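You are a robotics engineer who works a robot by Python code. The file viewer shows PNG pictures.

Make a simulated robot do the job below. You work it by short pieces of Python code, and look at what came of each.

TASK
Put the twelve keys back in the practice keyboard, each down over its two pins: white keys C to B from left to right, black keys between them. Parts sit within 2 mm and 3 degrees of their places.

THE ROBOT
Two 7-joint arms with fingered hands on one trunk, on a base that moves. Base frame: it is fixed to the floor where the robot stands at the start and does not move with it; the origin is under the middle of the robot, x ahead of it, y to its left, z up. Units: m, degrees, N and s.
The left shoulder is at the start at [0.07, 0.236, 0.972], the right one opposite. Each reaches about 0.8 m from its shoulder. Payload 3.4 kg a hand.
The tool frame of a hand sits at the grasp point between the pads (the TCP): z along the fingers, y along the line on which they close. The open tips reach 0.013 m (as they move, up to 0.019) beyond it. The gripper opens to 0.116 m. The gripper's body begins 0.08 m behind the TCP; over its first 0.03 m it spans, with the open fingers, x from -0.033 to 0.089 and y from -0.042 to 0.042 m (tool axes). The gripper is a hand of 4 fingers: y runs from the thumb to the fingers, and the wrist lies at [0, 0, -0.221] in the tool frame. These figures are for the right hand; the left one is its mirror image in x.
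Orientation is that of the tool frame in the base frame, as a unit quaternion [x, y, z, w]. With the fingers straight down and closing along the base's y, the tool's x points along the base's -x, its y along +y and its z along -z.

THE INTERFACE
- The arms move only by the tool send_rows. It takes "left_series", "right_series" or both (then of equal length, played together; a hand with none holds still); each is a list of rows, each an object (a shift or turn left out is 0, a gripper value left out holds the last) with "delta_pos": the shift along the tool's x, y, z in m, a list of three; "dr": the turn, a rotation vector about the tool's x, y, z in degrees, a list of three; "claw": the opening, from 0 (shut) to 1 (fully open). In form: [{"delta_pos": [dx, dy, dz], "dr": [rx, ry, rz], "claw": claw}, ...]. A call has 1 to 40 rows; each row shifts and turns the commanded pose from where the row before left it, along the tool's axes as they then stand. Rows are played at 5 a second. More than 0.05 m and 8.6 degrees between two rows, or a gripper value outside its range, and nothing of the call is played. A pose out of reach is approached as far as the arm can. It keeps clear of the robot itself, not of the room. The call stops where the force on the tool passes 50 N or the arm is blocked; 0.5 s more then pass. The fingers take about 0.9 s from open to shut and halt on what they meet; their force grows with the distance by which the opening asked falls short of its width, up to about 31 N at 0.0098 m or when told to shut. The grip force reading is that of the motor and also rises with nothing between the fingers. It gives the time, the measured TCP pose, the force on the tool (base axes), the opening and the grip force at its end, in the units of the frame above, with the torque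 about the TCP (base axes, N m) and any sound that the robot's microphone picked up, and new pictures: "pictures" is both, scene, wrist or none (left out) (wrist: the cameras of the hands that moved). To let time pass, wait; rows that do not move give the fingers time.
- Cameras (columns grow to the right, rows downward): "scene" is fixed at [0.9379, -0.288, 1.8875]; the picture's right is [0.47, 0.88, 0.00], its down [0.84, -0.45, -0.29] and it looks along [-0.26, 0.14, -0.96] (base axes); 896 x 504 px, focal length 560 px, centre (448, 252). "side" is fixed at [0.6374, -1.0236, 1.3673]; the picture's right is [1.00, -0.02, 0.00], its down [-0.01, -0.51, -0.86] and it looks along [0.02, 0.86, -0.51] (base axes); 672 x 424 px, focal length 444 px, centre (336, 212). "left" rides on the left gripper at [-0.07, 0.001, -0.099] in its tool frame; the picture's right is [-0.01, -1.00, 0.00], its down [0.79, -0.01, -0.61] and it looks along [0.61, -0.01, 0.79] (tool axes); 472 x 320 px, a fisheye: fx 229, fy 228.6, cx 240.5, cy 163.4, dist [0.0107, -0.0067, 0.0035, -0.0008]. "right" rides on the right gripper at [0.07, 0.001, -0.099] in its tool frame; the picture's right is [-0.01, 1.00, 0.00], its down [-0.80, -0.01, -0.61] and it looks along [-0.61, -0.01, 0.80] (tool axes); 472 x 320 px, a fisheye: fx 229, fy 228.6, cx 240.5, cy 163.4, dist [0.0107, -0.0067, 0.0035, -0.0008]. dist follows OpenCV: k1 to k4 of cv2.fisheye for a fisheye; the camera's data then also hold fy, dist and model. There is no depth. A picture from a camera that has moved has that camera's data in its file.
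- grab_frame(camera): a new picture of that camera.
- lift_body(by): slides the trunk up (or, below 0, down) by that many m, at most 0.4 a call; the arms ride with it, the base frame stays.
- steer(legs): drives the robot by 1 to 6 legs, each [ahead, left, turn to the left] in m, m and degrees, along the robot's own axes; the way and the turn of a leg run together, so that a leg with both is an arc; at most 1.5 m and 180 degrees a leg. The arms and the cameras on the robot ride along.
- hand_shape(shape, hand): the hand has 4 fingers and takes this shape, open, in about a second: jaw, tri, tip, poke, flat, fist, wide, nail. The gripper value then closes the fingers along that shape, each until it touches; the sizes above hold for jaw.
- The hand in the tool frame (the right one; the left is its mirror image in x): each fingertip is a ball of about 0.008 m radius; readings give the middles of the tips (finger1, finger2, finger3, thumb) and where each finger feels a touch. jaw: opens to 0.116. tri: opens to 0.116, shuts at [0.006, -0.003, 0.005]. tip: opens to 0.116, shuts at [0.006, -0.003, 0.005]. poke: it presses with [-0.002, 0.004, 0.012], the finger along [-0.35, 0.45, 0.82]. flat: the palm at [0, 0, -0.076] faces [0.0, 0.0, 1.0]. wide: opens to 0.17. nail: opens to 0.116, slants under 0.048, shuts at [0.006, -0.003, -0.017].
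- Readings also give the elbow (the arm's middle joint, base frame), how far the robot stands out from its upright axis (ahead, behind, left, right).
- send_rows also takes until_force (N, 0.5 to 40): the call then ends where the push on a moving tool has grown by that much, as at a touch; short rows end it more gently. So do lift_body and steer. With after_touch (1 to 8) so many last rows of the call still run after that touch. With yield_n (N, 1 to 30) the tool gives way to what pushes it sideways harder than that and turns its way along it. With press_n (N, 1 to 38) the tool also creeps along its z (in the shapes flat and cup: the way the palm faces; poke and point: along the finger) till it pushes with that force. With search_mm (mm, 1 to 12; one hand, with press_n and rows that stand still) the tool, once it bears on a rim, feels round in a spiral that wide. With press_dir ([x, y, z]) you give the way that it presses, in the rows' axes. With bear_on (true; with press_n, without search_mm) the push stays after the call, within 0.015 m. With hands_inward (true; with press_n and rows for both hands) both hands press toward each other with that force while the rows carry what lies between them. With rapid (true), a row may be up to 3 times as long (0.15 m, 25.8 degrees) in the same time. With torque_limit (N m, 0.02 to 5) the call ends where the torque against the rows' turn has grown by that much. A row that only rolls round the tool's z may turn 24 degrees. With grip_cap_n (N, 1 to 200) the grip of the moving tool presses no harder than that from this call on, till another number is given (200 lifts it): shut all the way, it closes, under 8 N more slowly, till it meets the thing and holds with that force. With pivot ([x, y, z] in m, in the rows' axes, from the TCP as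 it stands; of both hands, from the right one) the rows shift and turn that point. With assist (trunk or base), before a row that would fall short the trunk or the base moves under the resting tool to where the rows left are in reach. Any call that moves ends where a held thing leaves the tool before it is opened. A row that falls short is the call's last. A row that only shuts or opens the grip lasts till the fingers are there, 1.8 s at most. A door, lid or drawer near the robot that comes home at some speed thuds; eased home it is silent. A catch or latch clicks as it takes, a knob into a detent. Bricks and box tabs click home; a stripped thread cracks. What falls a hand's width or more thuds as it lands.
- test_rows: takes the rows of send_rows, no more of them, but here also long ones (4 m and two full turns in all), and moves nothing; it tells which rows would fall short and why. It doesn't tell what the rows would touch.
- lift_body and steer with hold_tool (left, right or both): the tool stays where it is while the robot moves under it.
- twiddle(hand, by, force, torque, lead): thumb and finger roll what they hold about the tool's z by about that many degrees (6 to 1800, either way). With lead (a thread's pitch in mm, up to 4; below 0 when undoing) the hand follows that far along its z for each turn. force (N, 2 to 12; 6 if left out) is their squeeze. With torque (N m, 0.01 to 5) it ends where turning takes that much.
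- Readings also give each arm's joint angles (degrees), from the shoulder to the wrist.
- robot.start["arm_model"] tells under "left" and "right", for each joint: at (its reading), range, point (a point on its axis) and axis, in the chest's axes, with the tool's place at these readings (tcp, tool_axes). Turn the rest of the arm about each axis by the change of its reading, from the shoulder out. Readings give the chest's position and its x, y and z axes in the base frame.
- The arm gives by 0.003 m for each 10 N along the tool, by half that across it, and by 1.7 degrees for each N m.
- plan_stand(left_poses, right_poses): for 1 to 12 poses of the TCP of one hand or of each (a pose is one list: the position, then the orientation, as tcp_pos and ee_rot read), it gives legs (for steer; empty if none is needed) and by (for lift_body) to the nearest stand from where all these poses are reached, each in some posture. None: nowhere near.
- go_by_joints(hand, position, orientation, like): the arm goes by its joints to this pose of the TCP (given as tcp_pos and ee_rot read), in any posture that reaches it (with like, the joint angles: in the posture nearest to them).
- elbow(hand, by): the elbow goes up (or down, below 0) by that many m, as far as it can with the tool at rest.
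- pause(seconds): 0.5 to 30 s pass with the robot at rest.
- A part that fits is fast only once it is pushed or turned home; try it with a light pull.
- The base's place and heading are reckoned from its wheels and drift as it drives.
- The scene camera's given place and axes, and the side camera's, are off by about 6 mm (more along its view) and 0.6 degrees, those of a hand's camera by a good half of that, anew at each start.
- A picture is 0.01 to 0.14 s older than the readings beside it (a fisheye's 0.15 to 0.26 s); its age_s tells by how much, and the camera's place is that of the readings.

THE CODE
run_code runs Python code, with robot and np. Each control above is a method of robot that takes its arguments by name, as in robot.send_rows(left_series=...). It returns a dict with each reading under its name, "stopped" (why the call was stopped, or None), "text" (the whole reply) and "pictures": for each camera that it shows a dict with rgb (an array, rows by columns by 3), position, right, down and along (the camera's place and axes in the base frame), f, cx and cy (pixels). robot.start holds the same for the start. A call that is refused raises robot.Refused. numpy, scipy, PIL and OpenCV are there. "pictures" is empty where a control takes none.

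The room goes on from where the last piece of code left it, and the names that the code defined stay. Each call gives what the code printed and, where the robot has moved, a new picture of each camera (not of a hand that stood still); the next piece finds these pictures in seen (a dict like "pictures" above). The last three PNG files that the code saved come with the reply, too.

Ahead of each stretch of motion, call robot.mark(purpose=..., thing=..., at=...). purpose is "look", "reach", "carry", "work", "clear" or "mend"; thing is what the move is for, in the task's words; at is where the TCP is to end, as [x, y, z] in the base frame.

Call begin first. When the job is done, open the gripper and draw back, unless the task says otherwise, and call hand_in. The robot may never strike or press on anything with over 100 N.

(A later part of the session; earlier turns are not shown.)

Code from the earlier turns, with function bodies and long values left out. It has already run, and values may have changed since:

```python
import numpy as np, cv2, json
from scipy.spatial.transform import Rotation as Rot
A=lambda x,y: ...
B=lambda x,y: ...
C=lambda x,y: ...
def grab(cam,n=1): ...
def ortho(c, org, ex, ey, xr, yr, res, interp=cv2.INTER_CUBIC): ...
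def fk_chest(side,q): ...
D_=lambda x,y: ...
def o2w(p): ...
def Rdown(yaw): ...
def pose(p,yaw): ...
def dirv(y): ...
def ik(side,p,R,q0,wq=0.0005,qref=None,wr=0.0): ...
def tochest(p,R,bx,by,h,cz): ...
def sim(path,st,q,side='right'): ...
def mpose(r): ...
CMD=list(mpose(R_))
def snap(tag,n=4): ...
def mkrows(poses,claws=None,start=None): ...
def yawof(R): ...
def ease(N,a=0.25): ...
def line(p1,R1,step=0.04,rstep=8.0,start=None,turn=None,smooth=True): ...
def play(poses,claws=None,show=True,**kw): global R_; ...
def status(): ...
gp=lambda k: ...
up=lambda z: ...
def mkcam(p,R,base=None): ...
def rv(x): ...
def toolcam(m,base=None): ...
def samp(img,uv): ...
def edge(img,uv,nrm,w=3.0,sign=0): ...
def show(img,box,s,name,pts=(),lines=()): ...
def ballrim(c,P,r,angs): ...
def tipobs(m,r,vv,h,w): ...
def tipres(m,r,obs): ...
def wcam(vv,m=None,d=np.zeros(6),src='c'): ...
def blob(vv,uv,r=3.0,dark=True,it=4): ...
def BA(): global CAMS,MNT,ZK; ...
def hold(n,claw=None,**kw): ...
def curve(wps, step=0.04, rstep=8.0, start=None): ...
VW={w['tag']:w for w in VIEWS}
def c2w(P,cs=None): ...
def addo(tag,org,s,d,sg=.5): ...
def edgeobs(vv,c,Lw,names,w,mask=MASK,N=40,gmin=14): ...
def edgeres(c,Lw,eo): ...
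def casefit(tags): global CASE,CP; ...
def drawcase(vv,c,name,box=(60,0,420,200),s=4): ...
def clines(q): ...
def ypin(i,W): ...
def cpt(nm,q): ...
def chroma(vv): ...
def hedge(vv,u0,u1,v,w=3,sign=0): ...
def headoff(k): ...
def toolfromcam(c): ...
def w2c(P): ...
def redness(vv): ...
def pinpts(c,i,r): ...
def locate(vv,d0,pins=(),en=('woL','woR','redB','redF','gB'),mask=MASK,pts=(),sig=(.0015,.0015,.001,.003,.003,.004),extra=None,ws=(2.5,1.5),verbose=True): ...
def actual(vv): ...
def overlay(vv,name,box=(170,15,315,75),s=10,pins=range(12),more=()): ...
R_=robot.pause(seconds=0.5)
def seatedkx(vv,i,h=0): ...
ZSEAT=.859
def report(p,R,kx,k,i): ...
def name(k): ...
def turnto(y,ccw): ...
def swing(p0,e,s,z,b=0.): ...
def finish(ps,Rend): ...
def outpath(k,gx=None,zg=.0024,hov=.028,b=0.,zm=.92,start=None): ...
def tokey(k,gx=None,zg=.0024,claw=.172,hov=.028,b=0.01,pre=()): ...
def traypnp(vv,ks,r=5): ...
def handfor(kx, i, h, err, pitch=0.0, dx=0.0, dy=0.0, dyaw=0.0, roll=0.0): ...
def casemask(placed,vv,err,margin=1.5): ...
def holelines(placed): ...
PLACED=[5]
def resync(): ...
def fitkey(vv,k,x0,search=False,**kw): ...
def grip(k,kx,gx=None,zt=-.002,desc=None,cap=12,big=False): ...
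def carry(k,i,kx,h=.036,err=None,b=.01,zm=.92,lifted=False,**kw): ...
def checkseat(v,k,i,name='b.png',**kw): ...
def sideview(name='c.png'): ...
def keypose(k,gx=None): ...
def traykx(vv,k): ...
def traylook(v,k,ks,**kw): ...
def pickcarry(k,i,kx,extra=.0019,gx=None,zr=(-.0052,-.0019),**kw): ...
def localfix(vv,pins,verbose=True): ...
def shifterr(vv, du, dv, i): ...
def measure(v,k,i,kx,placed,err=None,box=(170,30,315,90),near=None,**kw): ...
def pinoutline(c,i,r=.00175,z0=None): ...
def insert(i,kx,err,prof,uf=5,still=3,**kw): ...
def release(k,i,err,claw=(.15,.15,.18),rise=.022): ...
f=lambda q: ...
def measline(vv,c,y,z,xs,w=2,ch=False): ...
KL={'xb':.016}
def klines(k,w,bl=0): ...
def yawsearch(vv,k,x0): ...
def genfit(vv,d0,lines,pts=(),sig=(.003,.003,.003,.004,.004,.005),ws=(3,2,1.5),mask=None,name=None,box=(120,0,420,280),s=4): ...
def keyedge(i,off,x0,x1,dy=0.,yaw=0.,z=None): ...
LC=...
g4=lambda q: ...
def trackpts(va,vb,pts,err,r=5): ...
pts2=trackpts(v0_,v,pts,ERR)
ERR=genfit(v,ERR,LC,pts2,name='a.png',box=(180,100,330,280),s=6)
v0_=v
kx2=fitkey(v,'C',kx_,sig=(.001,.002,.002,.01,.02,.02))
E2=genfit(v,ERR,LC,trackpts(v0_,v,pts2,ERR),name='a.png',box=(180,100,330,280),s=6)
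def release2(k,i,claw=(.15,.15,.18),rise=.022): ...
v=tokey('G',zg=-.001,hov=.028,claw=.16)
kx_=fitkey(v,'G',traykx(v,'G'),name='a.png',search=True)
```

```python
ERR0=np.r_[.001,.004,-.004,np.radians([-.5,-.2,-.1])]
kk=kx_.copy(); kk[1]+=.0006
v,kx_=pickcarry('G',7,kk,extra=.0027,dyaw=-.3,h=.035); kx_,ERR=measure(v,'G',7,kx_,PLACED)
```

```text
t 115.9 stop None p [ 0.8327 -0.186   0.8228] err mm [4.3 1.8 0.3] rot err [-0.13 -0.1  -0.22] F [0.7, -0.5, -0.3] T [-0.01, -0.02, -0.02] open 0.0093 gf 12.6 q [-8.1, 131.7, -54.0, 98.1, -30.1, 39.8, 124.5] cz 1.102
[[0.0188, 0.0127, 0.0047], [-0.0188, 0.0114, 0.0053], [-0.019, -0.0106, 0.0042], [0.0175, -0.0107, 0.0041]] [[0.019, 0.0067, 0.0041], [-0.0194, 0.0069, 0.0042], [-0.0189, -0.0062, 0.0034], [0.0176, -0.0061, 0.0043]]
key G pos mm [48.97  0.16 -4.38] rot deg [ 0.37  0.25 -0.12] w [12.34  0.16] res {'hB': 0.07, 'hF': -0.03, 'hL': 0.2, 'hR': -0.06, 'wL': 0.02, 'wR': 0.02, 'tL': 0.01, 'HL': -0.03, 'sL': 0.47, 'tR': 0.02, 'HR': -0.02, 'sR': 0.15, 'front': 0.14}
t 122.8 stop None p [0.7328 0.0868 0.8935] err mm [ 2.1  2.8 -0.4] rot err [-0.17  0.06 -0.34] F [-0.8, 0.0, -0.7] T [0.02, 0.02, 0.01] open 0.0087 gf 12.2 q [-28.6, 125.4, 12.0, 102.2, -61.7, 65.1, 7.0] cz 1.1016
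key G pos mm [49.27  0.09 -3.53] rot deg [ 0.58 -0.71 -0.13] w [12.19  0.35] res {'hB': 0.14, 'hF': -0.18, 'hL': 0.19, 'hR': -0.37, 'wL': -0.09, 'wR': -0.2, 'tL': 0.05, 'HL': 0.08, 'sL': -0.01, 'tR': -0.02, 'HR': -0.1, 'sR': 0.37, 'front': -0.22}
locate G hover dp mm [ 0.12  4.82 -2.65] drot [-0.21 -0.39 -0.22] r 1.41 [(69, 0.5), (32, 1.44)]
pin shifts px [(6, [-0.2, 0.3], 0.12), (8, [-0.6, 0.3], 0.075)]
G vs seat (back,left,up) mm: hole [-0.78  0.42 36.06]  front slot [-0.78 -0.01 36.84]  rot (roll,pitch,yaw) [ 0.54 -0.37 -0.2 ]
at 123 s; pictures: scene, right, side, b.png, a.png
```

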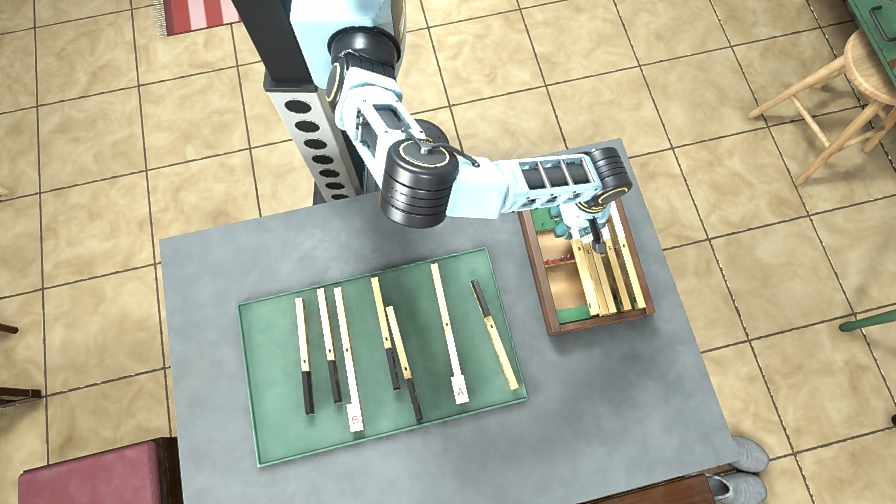

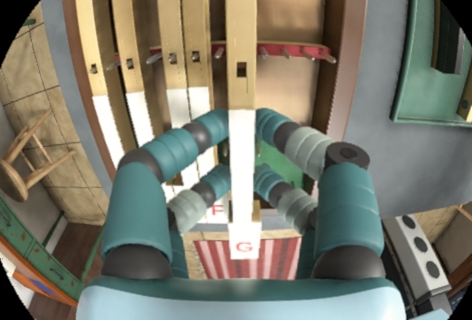

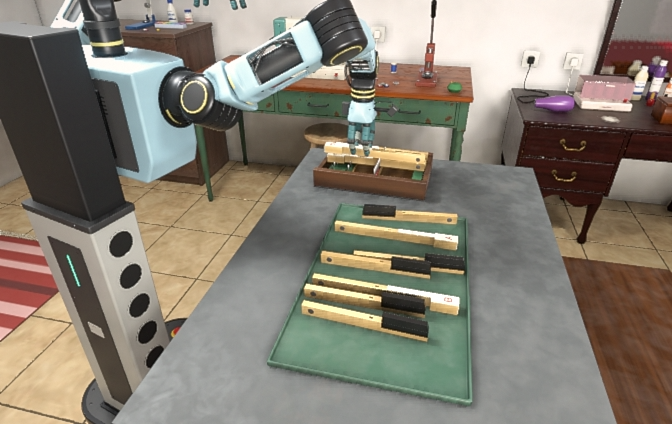

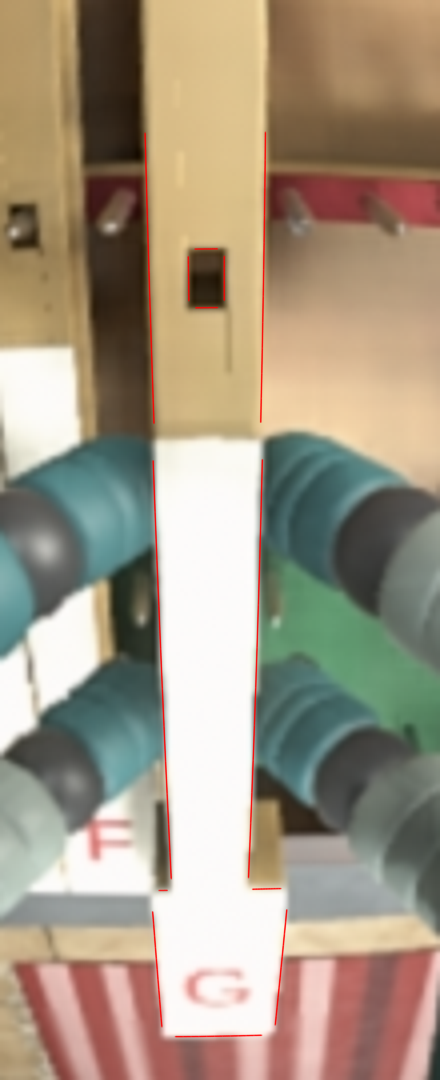

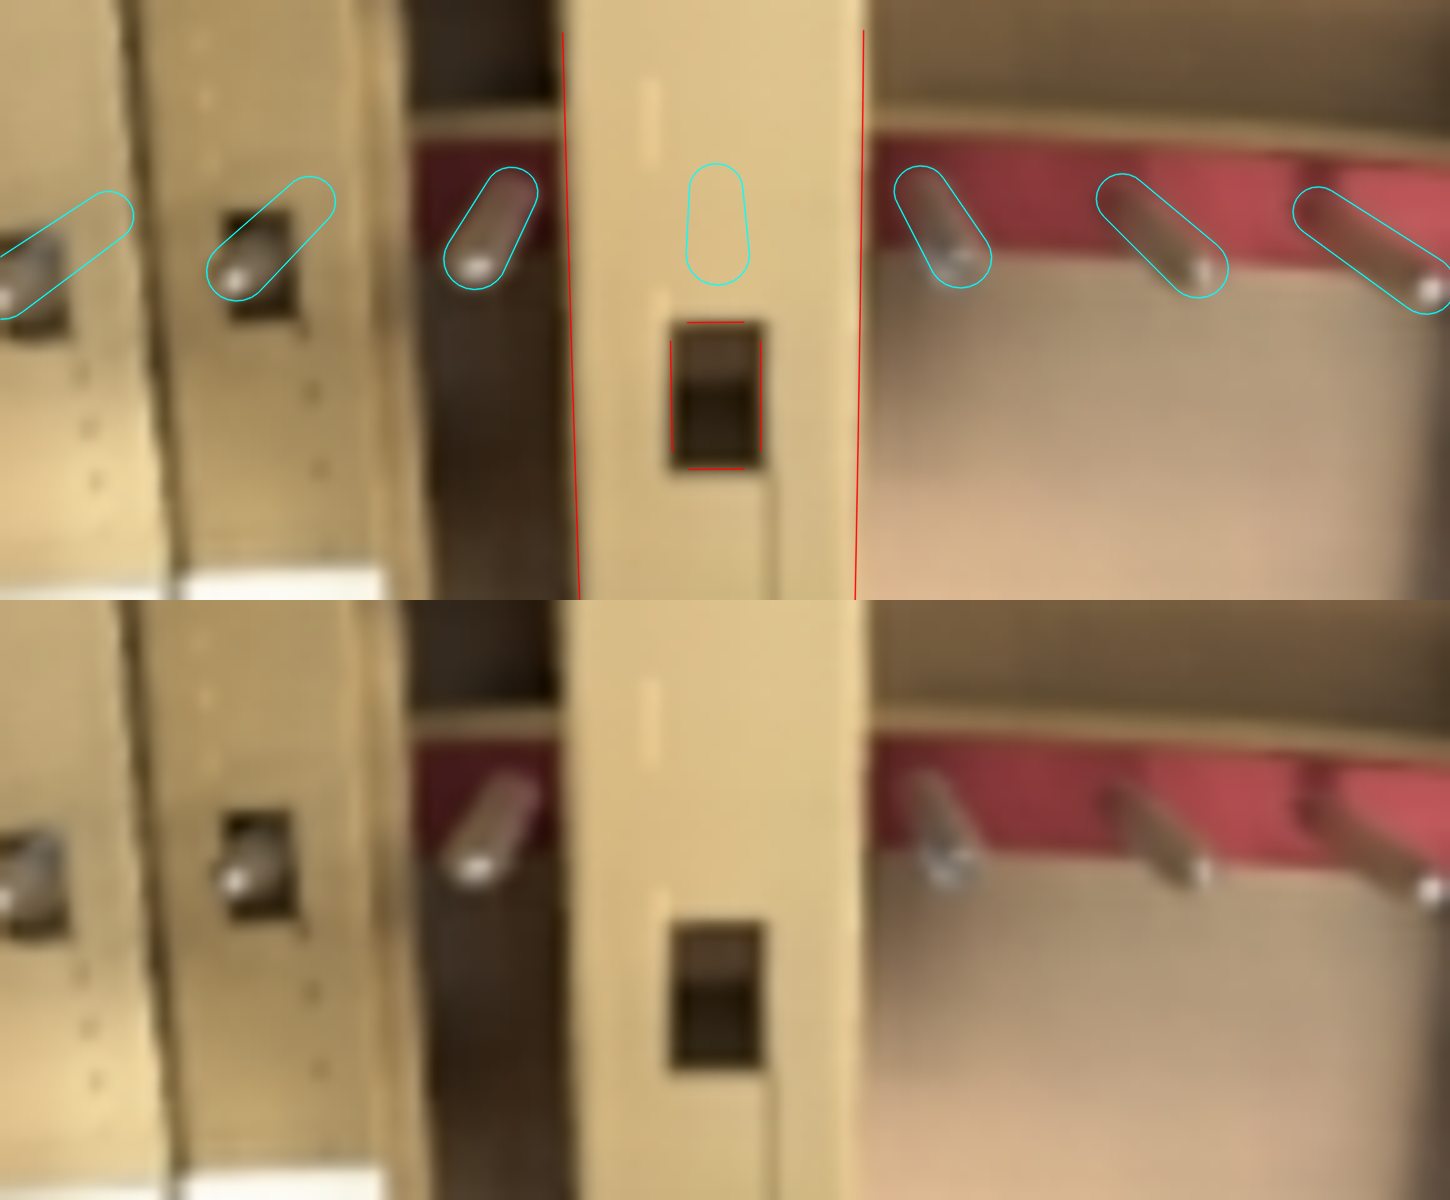

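```python
insert(7,kx_,ERR,[(.034,-.2,-.25),(.031,0,-.3),(.028,0,-.3),(.0255,0,-.3),(.0235,.2,-.3),(.0215,.7,-.3),(.0195,1.3,-.25),(.017,1.9,-.2),(.015,2.4,-.1),(.0135,2.5,-.05)],dx=-.0005,dy=.0002,roll=.45,still=4)
v=snap('G in',8); kx2,E2=measure(v,'G',7,kx_,PLACED,err=ERR,box=(170,35,315,95))
```

```text
t 125.8 stop None p [0.7324 0.087  0.8685] err mm [ 1.7  3.  -0.4] rot err [-0.22  0.02  0.16] F [-0.7, 0.4, -0.9] T [0.02, 0.03, -0.02] open 0.0086 gf 11.7 q [-31.9, 127.5, 11.1, 103.8, -65.2, 60.6, 10.3] cz 1.1016
mean F [-0.84, 0.05, -0.47] touch [[0.0182, 0.005, 0.0044], [-0.0188, 0.006, 0.0032], [-0.0192, -0.0066, 0.0043], [0.0176, -0.0063, 0.004]]
key G pos mm [49.19  0.15 -3.27] rot deg [ 0.83 -0.83  0.15] w [12.25  0.41] res {'hB': 0.11, 'hF': -0.19, 'hL': 0.3, 'hR': -0.28, 'wL': -0.18, 'wR': 0.13, 'tL': 0.17, 'HL': -0.42, 'sL': 0.0, 'tR': -0.09, 'HR': 0.06, 'sR': 0.48, 'front': -0.18}
locate G in dp mm [ 1.38  4.02 -2.16] drot [-0.35 -0.47  0.14] r 1.9 [(76, 0.46), (33, 0.58)]
pin shifts px [(6, [0.3, -0.5], 0.11), (8, [-0.5, -0.6], 0.097)]
G vs seat (back,left,up) mm: hole [ 1.11  0.41 13.83]  front slot [1.23 0.15 8.44]  rot (roll,pitch,yaw) [ 0.6   2.5  -0.13]
at 126 s; pictures: scene, right, side, b.png, a.png
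```

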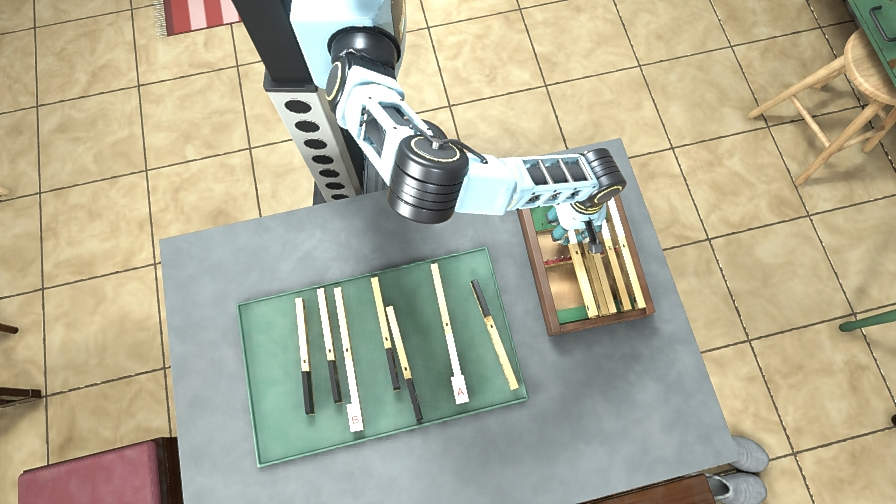

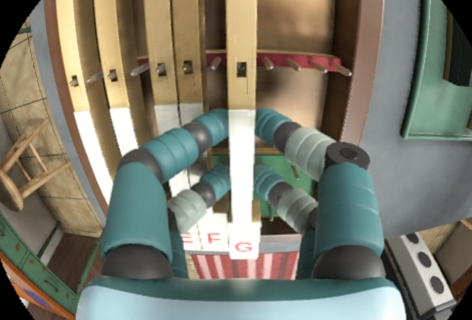

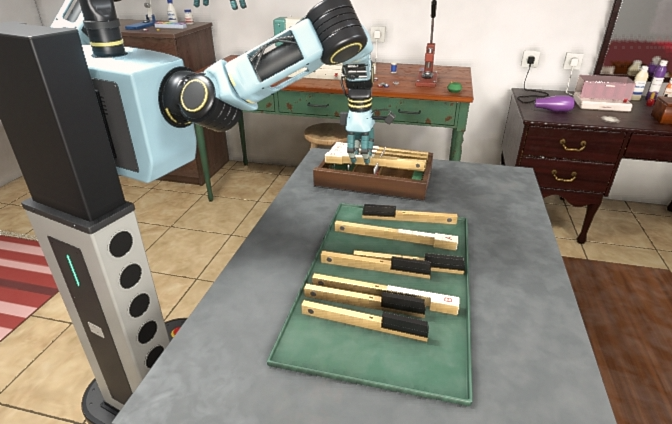

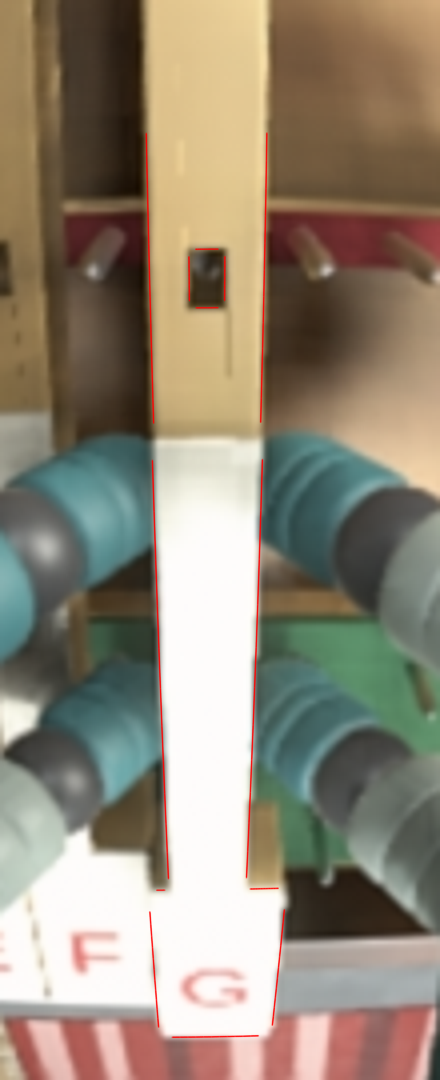

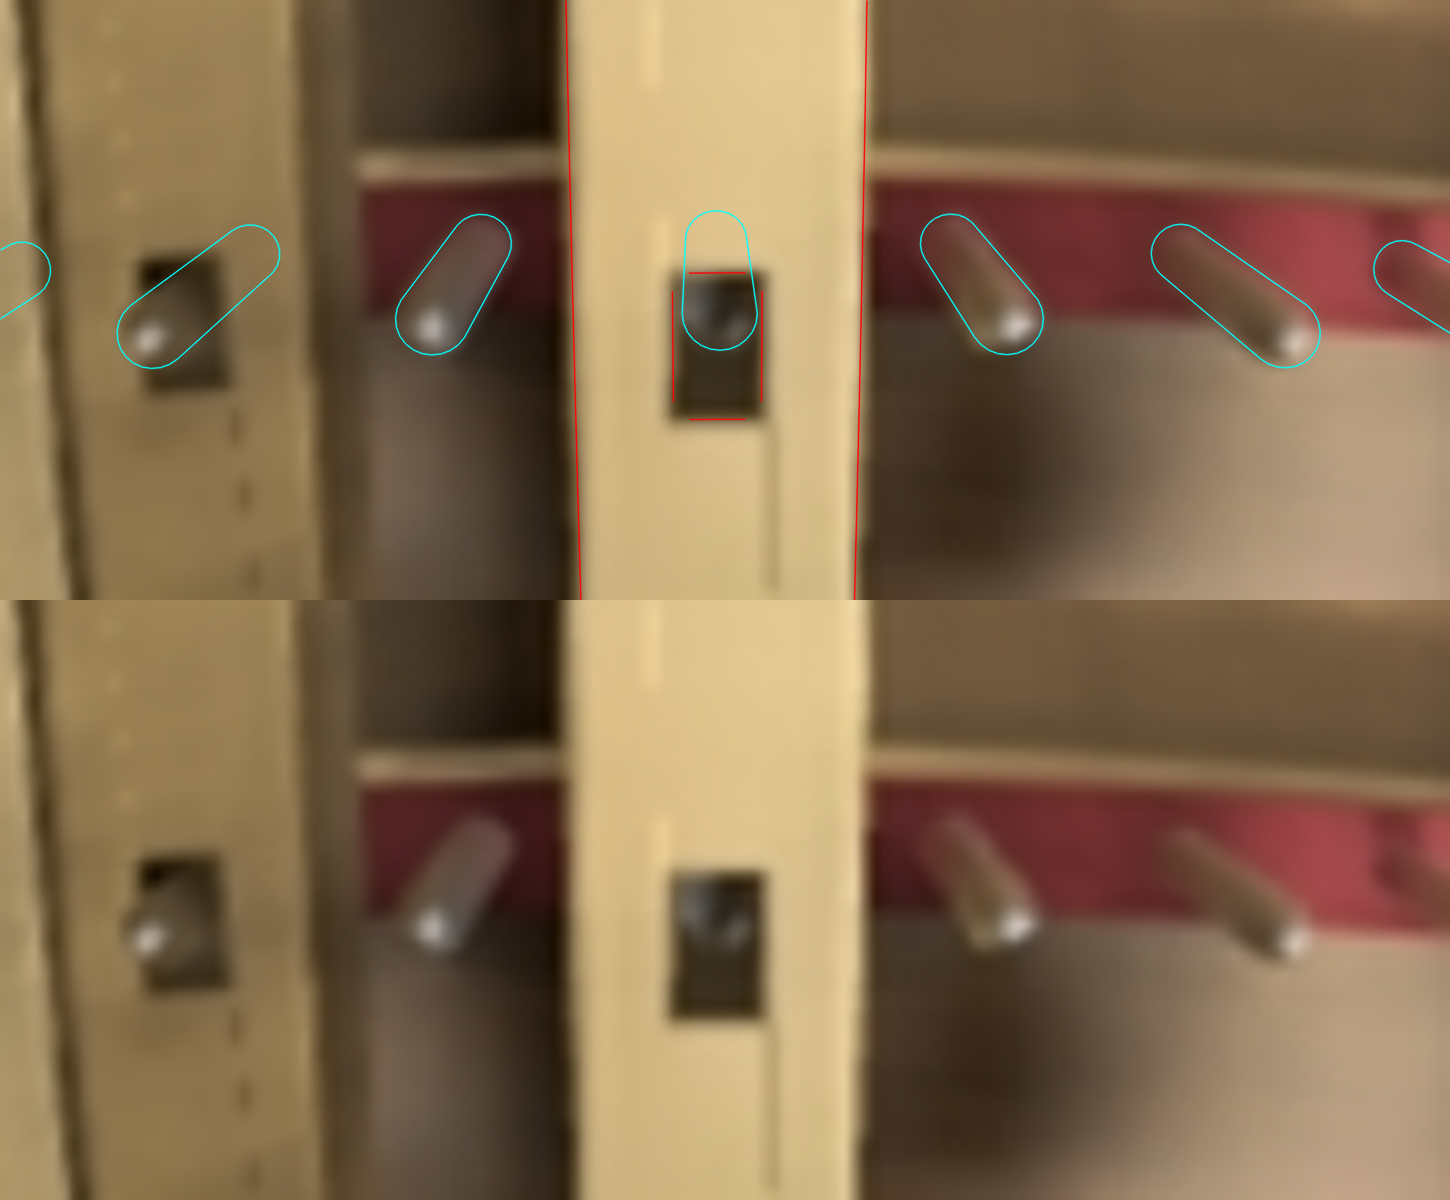

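```python
v,ERR=release('G',7,E2,claw=(.14,.14,.18)); checkseat(v,'G',7,skip=('HL','sL'),name=None); show(v['rgb'],(130,0,340,240),4,'b.png',lines=v['klines'])
p_,R__=actual(v); hh=w2c(p_+R__@v['key'][:3])[2]-ZSEAT; assert hh<.004
v=tokey('A',zg=-.001,hov=.028,claw=.165); kx_=fitkey(v,'A',traykx(v,'A'),name='a.png',search=True); print(traykx(v,'A')*1e3)
```

```text
t 128.6 stop None p [0.7333 0.0861 0.8893] err mm [ 2.6  2.1 -1.6] rot err [-0.36 -0.06 -0.17] F [-0.1, 0.5, 0.0] T [0.02, -0.01, 0.03] open 0.0212 gf 0.0 q [-29.5, 125.9, 12.0, 101.9, -61.7, 64.7, 7.0] cz 1.1016
[] None
locate G rel dp mm [ 1.22  4.58 -4.15] drot [-0.4  -0.5   0.06] r 1.32 [(69, 0.51), (33, 0.81)]
pin shifts px [(6, [-0.2, 0.3], 0.072), (8, [-1.0, 0.1], 0.098)]
key G pos mm [48.06  0.3  28.01] rot deg [ 0.23 -0.07 -0.22] w [12.43  0.41] res {'hB': 0.04, 'hF': -0.06, 'hL': 0.37, 'hR': -0.11, 'wL': 0.03, 'wR': 0.06, 'tL': 0.01, 'tR': -0.03, 'HR': -0.01, 'sR': 0.06, 'front': -0.02}
G vs seat (back,left,up) mm: hole [-0.29  0.03  0.2 ]  front slot [-0.27 -0.85 -0.94]  rot (roll,pitch,yaw) [ 0.    0.53 -0.41]
t 134.5 stop None p [ 0.8197 -0.2183  0.8527] err mm [3.4 1.3 1.3] rot err [-0.1   0.13 -0.02] F [-0.4, -0.2, -0.5] T [-0.04, 0.01, 0.0] open 0.0184 gf 0.1 q [4.8, 135.0, -62.6, 101.8, -35.1, 43.9, 123.6] cz 1.102
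key A pos mm [48.13 -2.37 26.13] rot deg [-0.2   0.02  1.43] w [12.5  0.3] res {'hB': 0.1, 'hF': -0.1, 'hL': 0.18, 'hR': -0.02, 'wL': -0.0, 'wR': 0.13, 'tL': 0.03, 'HL': 0.01, 'sL': -0.24, 'tR': -0.1, 'HR': 0.12, 'sR': -0.18, 'front': -0.01}
[48. -0. 27.  0.  0.  0.]
at 135 s; pictures: scene, right, side, b.png, a.png
```

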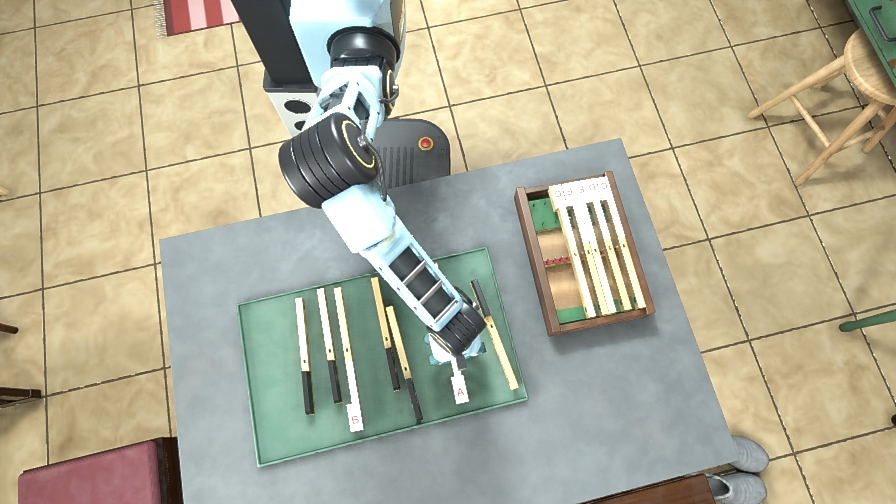

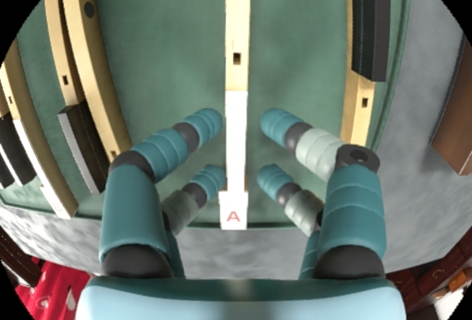

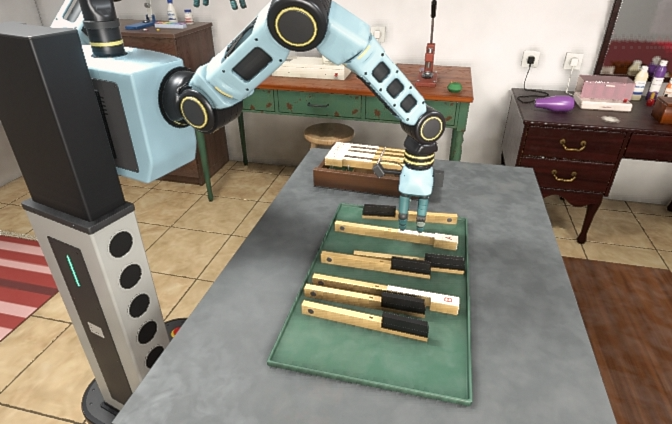

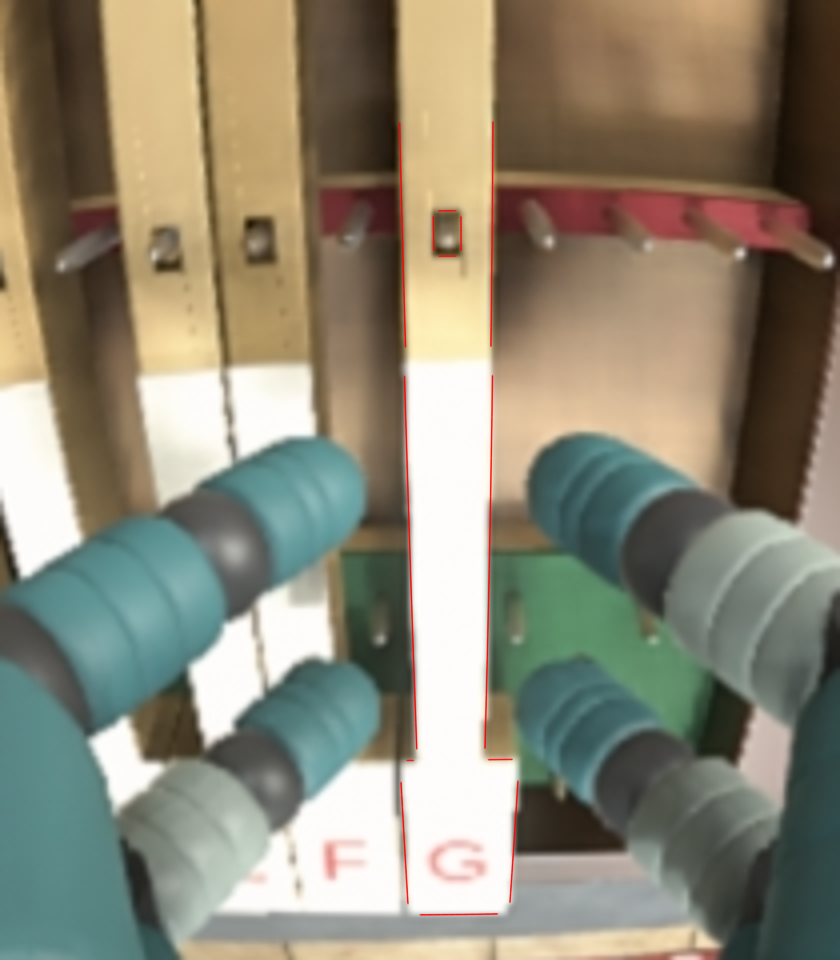

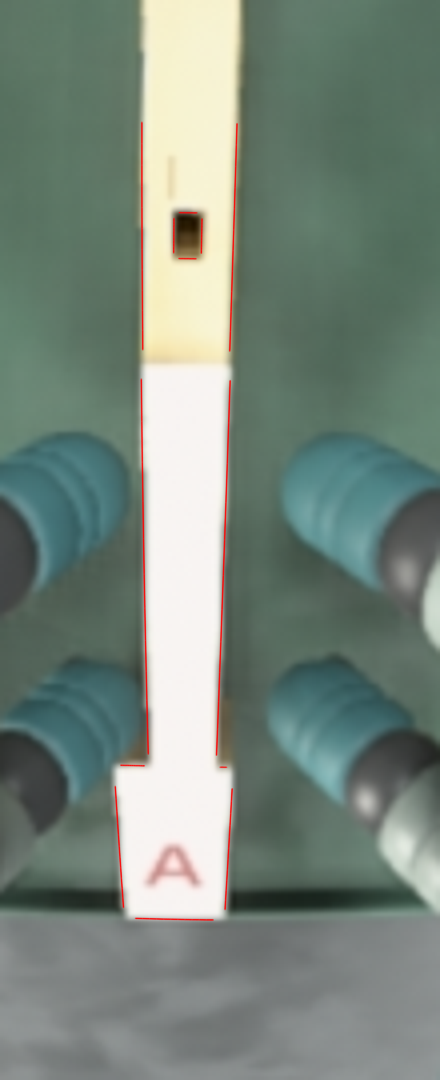

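```python
ERR0=np.r_[.0005,.0047,-.003,np.radians([-.3,-.4,-.15])]
v,kx_=pickcarry('A',9,kx_,extra=.0019,dyaw=-.55,h=.034); kx_,ERR=measure(v,'A',9,kx_,PLACED)
```

```text
t 137.0 stop None p [ 0.8165 -0.2227  0.823 ] err mm [ 1.4  0.6 -0.3] rot err [ 0.02  0.11 -0.1 ] F [0.5, -1.3, -0.1] T [0.03, 0.03, 0.03] open 0.0087 gf 11.6 q [2.5, 131.6, -63.4, 101.3, -35.7, 40.0, 124.9] cz 1.102
[[0.019, 0.0122, 0.0032], [-0.0194, 0.012, 0.0039], [-0.0193, -0.0108, 0.0039], [0.0188, -0.0112, 0.0043]] [[0.019, 0.0071, 0.0036], [-0.0191, 0.0067, 0.0038], [-0.0187, -0.0046, 0.0042], [0.0195, -0.0054, 0.0044]]
key A pos mm [48.03  0.47 -4.16] rot deg [-0.09  0.4  -0.18] w [12.29  0.18] res {'hB': 0.04, 'hF': -0.0, 'hL': 0.02, 'hR': -0.64, 'wL': -0.04, 'wR': -0.08, 'tL': -0.04, 'HL': 0.04, 'sL': 0.1, 'tR': 0.0, 'HR': 0.01, 'sR': -0.17, 'front': 0.17}
t 143.9 stop None p [0.7273 0.0602 0.8905] err mm [ 3.4  2.6 -1.7] rot err [-0.06  0.15 -0.23] F [-1.0, -0.3, 0.0] T [0.03, 0.03, 0.02] open 0.0092 gf 11.3 q [-21.0, 119.4, 6.8, 107.4, -66.7, 67.1, 7.8] cz 1.1026
key A pos mm [47.97  1.1  -3.27] rot deg [ 0.18 -0.19  0.27] w [12.28  0.36] res {'hB': -0.14, 'hF': 0.1, 'hL': 0.25, 'hR': -0.39, 'wL': -0.06, 'wR': -0.05, 'tL': 0.03, 'HL': 0.01, 'sL': 0.15, 'tR': -0.04, 'HR': -0.01, 'sR': 0.29, 'front': -0.07}
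locate A hover dp mm [ 2.34  4.57 -4.  ] drot [-0.15 -0.46 -0.07] r 1.83 [(52, 0.25), (16, 0.45)]
pin shifts px [(8, [0.2, -0.2], 0.116), (10, [-0.8, -0.9], 0.033)]
A vs seat (back,left,up) mm: hole [ 1.59 -0.15 32.6 ]  front slot [ 1.59 -0.53 32.78]  rot (roll,pitch,yaw) [ 0.43 -0.08 -0.18]
at 144 s; pictures: scene, right, side, b.png, a.png
```

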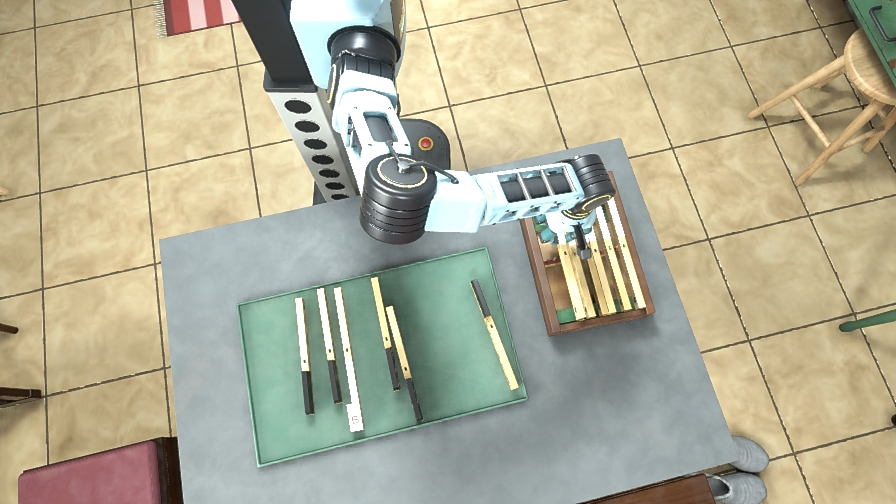

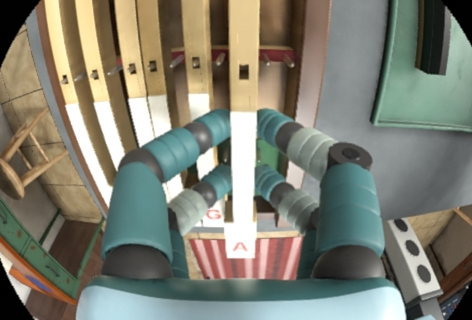

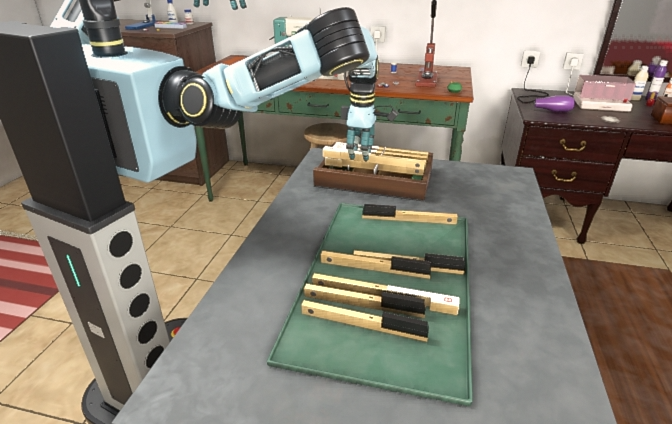

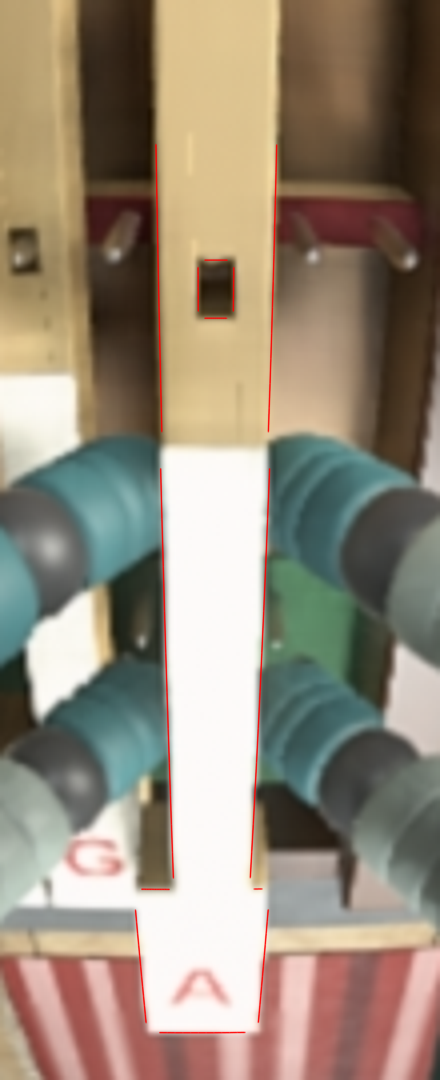

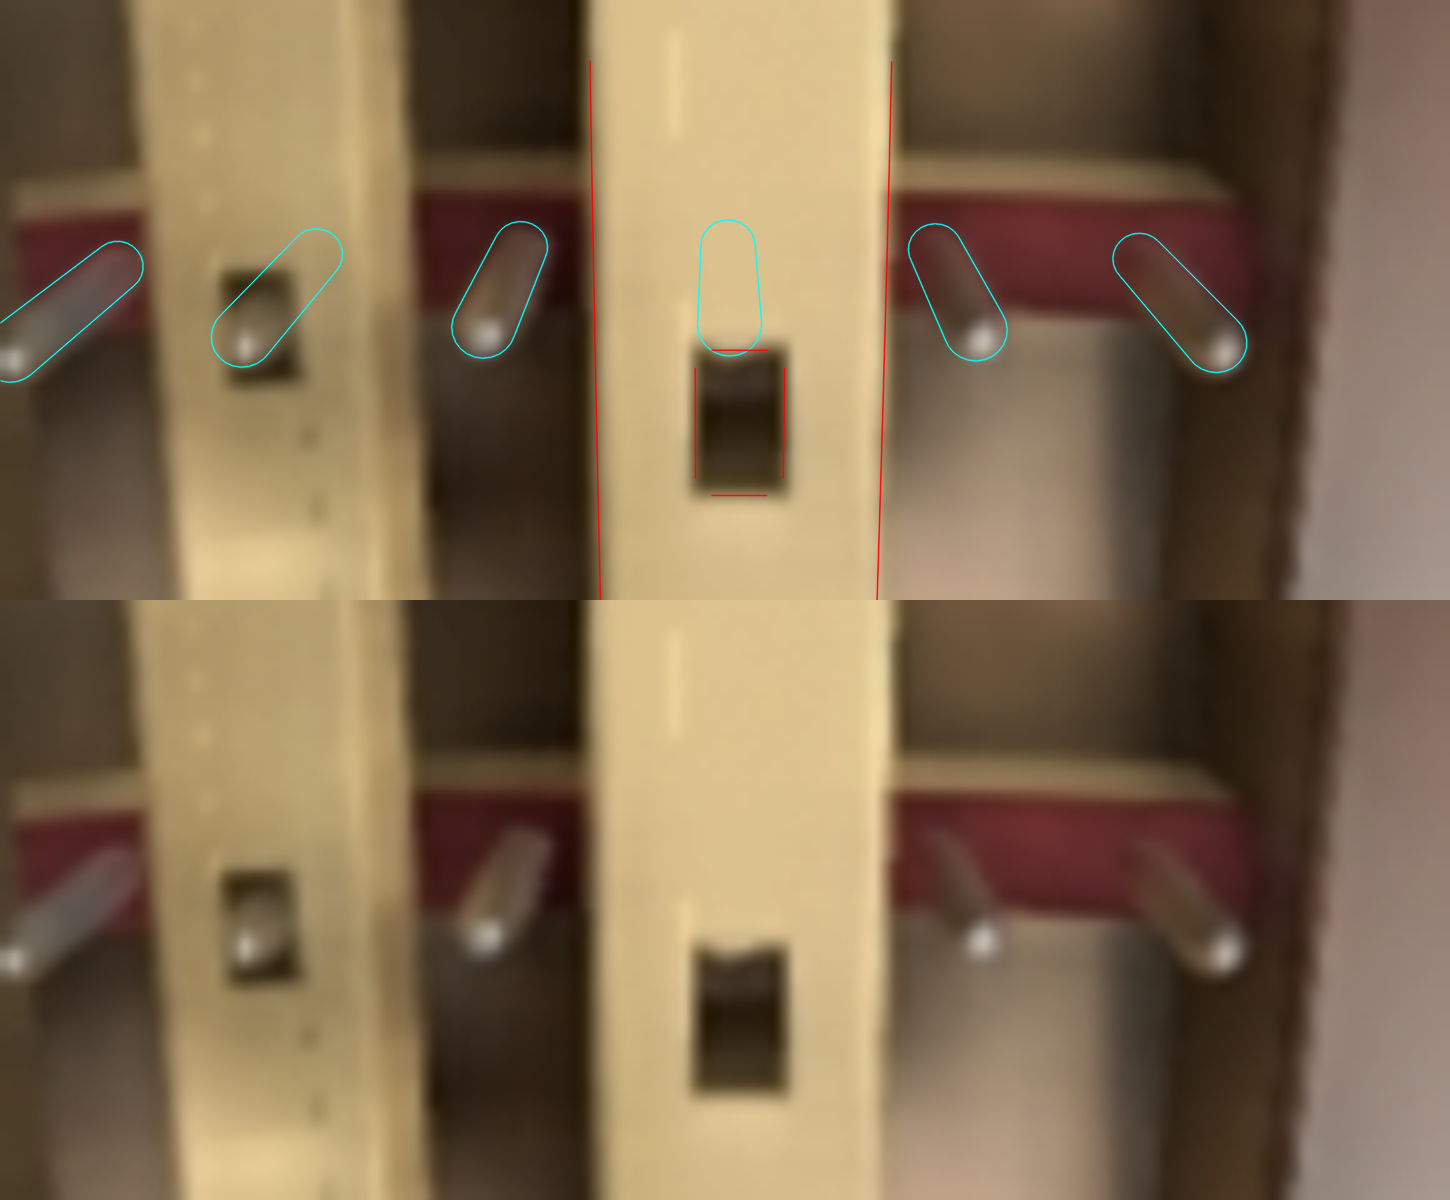

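```python
insert(9,kx_,ERR,[(.032,0,-.4),(.030,0,-.5),(.028,0,-.5),(.0255,0,-.5),(.0235,.2,-.5),(.0215,.7,-.5),(.0195,1.3,-.45),(.017,1.9,-.25),(.015,2.4,0),(.0135,2.5,0)],dx=-.0003,dy=-.0001,roll=.4,still=4)
v=snap('A in',8); kx2,E2=measure(v,'A',9,kx_,PLACED,err=ERR,box=(170,35,315,95))
```

```text
t 146.0 stop stopped in row 8 (right hand): the force on the tool changed by as much as was asked; the commanded pose now lies on the row's line, as far along as the tool got p [0.7248 0.0596 0.8818] err mm [ 2.9  1.  10.8] rot err [0.09 1.3  0.42] F [0.3, 0.2, 0.0] T [0.02, 0.02, 0.01] open 0.0104 gf 11.4 q [-22.0, 120.4, 6.5, 109.1, -68.4, 65.4, 9.7] cz 1.1024
mean F None touch [[0.0191, 0.007, 0.0042], [-0.0188, 0.0072, 0.0043], [-0.0189, -0.0049, 0.0037], [0.0194, -0.0048, 0.0044]]
key A pos mm [47.89  1.   -4.09] rot deg [0.49 0.49 0.16] w [12.34  0.29] res {'hB': 0.35, 'hF': -0.41, 'hL': 0.2, 'hR': -0.51, 'wL': -0.07, 'wR': -0.03, 'tL': 0.0, 'HL': 0.03, 'sL': 0.23, 'tR': -0.07, 'HR': 0.05, 'sR': 0.35, 'front': -0.02}
locate A in dp mm [ 0.96  3.43 -3.09] drot [-0.13 -0.44 -0.01] r 2.0 [(8, 0.66), (11, 0.76)]
pin shifts px [(8, [-0.6, -1.0], 0.057), (10, [-0.5, -1.0], 0.048)]
A vs seat (back,left,up) mm: hole [-0.74 -1.37 15.21]  front slot [-0.56 -1.72  8.45]  rot (roll,pitch,yaw) [ 0.72  3.16 -0.18]
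at 146 s; pictures: scene, right, side, b.png, a.png
```

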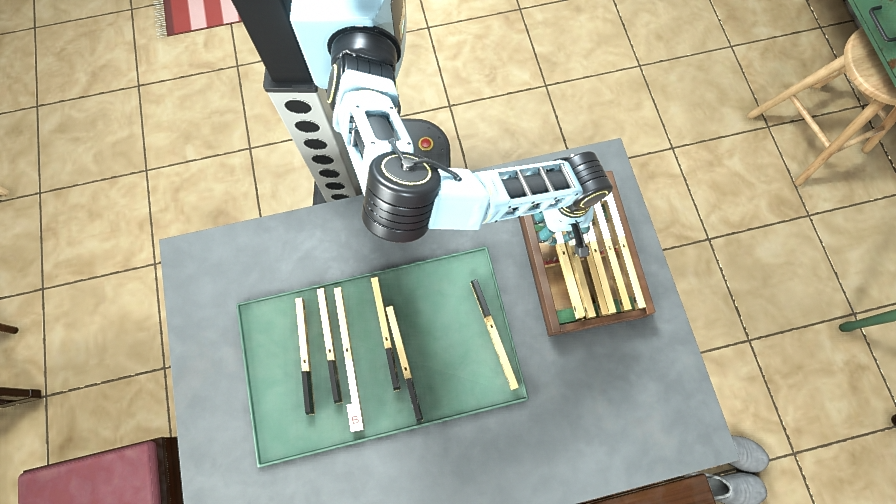

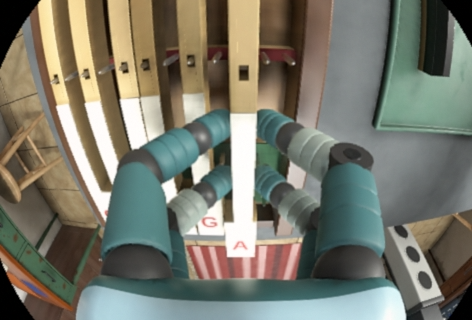

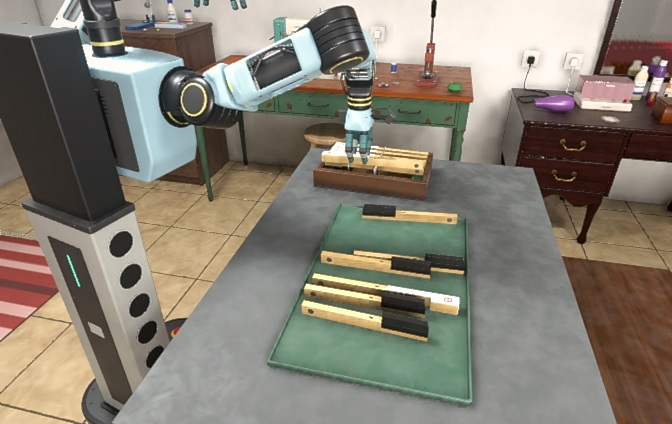

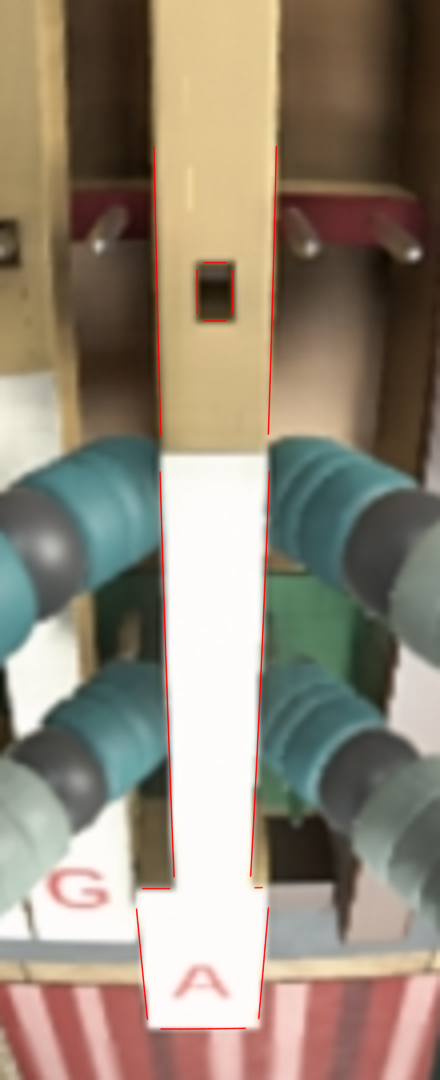

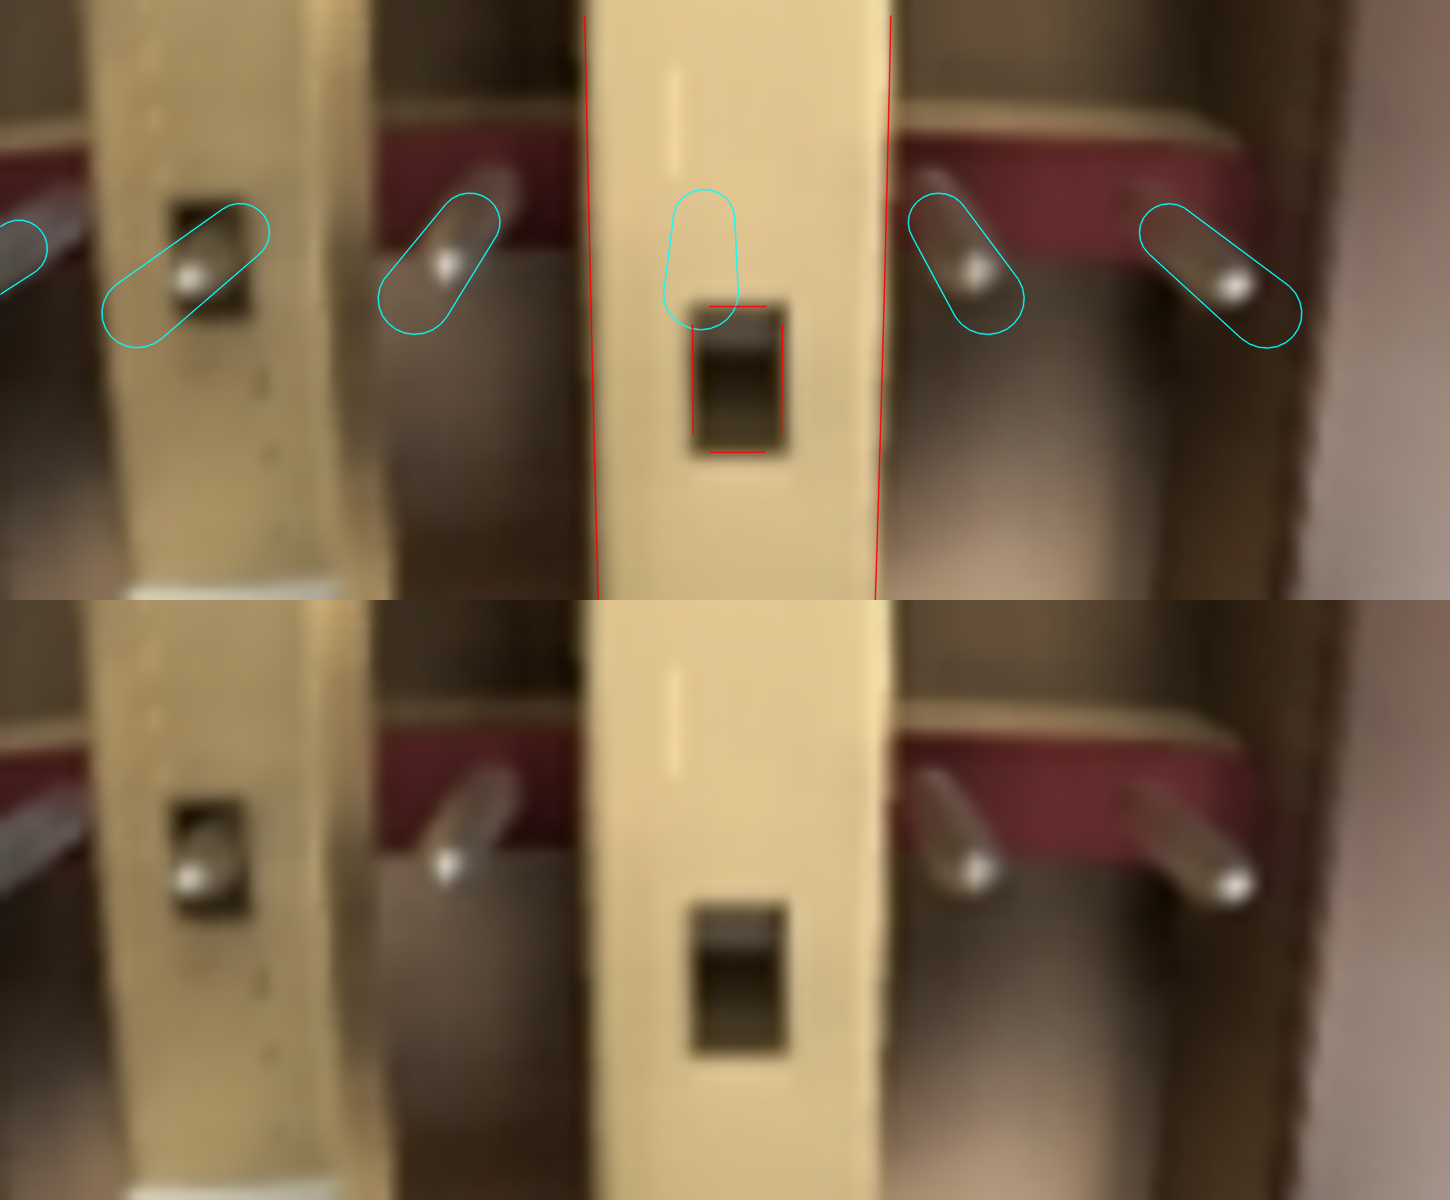

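```python
robot.mark(purpose='mend',thing='white key A',at=[float(x) for x in CMD[0]])
R_=robot.pause(seconds=0.5); status(); print(R_.get('right_mean force'))
def resync(bp,br):
    p,R=mpose(R_); CMD[0]=p-np.array(bp)*1e-3; CMD[1]=rv(np.radians(br)).T@R
resync([3.0,2.2,-1.3],[-.1,.1,-.15])
v=snap('A stop',8); kx_,ERR=measure(v,'A',9,kx2,PLACED,err=np.r_[.0015,.0043,-.0035,np.radians([-.2,-.45,-.05])],box=(170,35,315,95))
```

```text
t 146.5 stop None p [0.7245 0.0595 0.8822] err mm [ 2.6  0.9 11.2] rot err [0.11 1.42 0.42] F [0.8, -0.1, 0.3] T [0.01, 0.02, 0.03] open 0.0104 gf 12.3 q [-22.0, 120.3, 6.5, 109.0, -68.3, 65.5, 9.7] cz 1.1025
[0.95, 0.06, -0.56]
key A pos mm [48.02  0.94 -4.47] rot deg [0.69 0.65 0.11] w [12.29  0.29] res {'hB': 0.31, 'hF': -0.35, 'hL': 0.4, 'hR': -0.64, 'wL': -0.03, 'wR': -0.04, 'tL': -0.03, 'HL': 0.19, 'sL': 0.18, 'tR': -0.07, 'HR': 0.0, 'sR': 0.38, 'front': -0.09}
locate A stop dp mm [ 1.44  4.45 -3.69] drot [-0.14 -0.49  0.04] r 1.83 [(52, 0.23), (19, 1.15)]
pin shifts px [(8, [0.3, -0.7], 0.103), (10, [-1.1, -0.8], 0.08)]
A vs seat (back,left,up) mm: hole [-0.71 -0.94 26.46]  front slot [-0.65 -2.73 22.07]  rot (roll,pitch,yaw) [ 0.74  2.05 -0.84]
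at 146 s; pictures: scene, side, b.png, a.png
```

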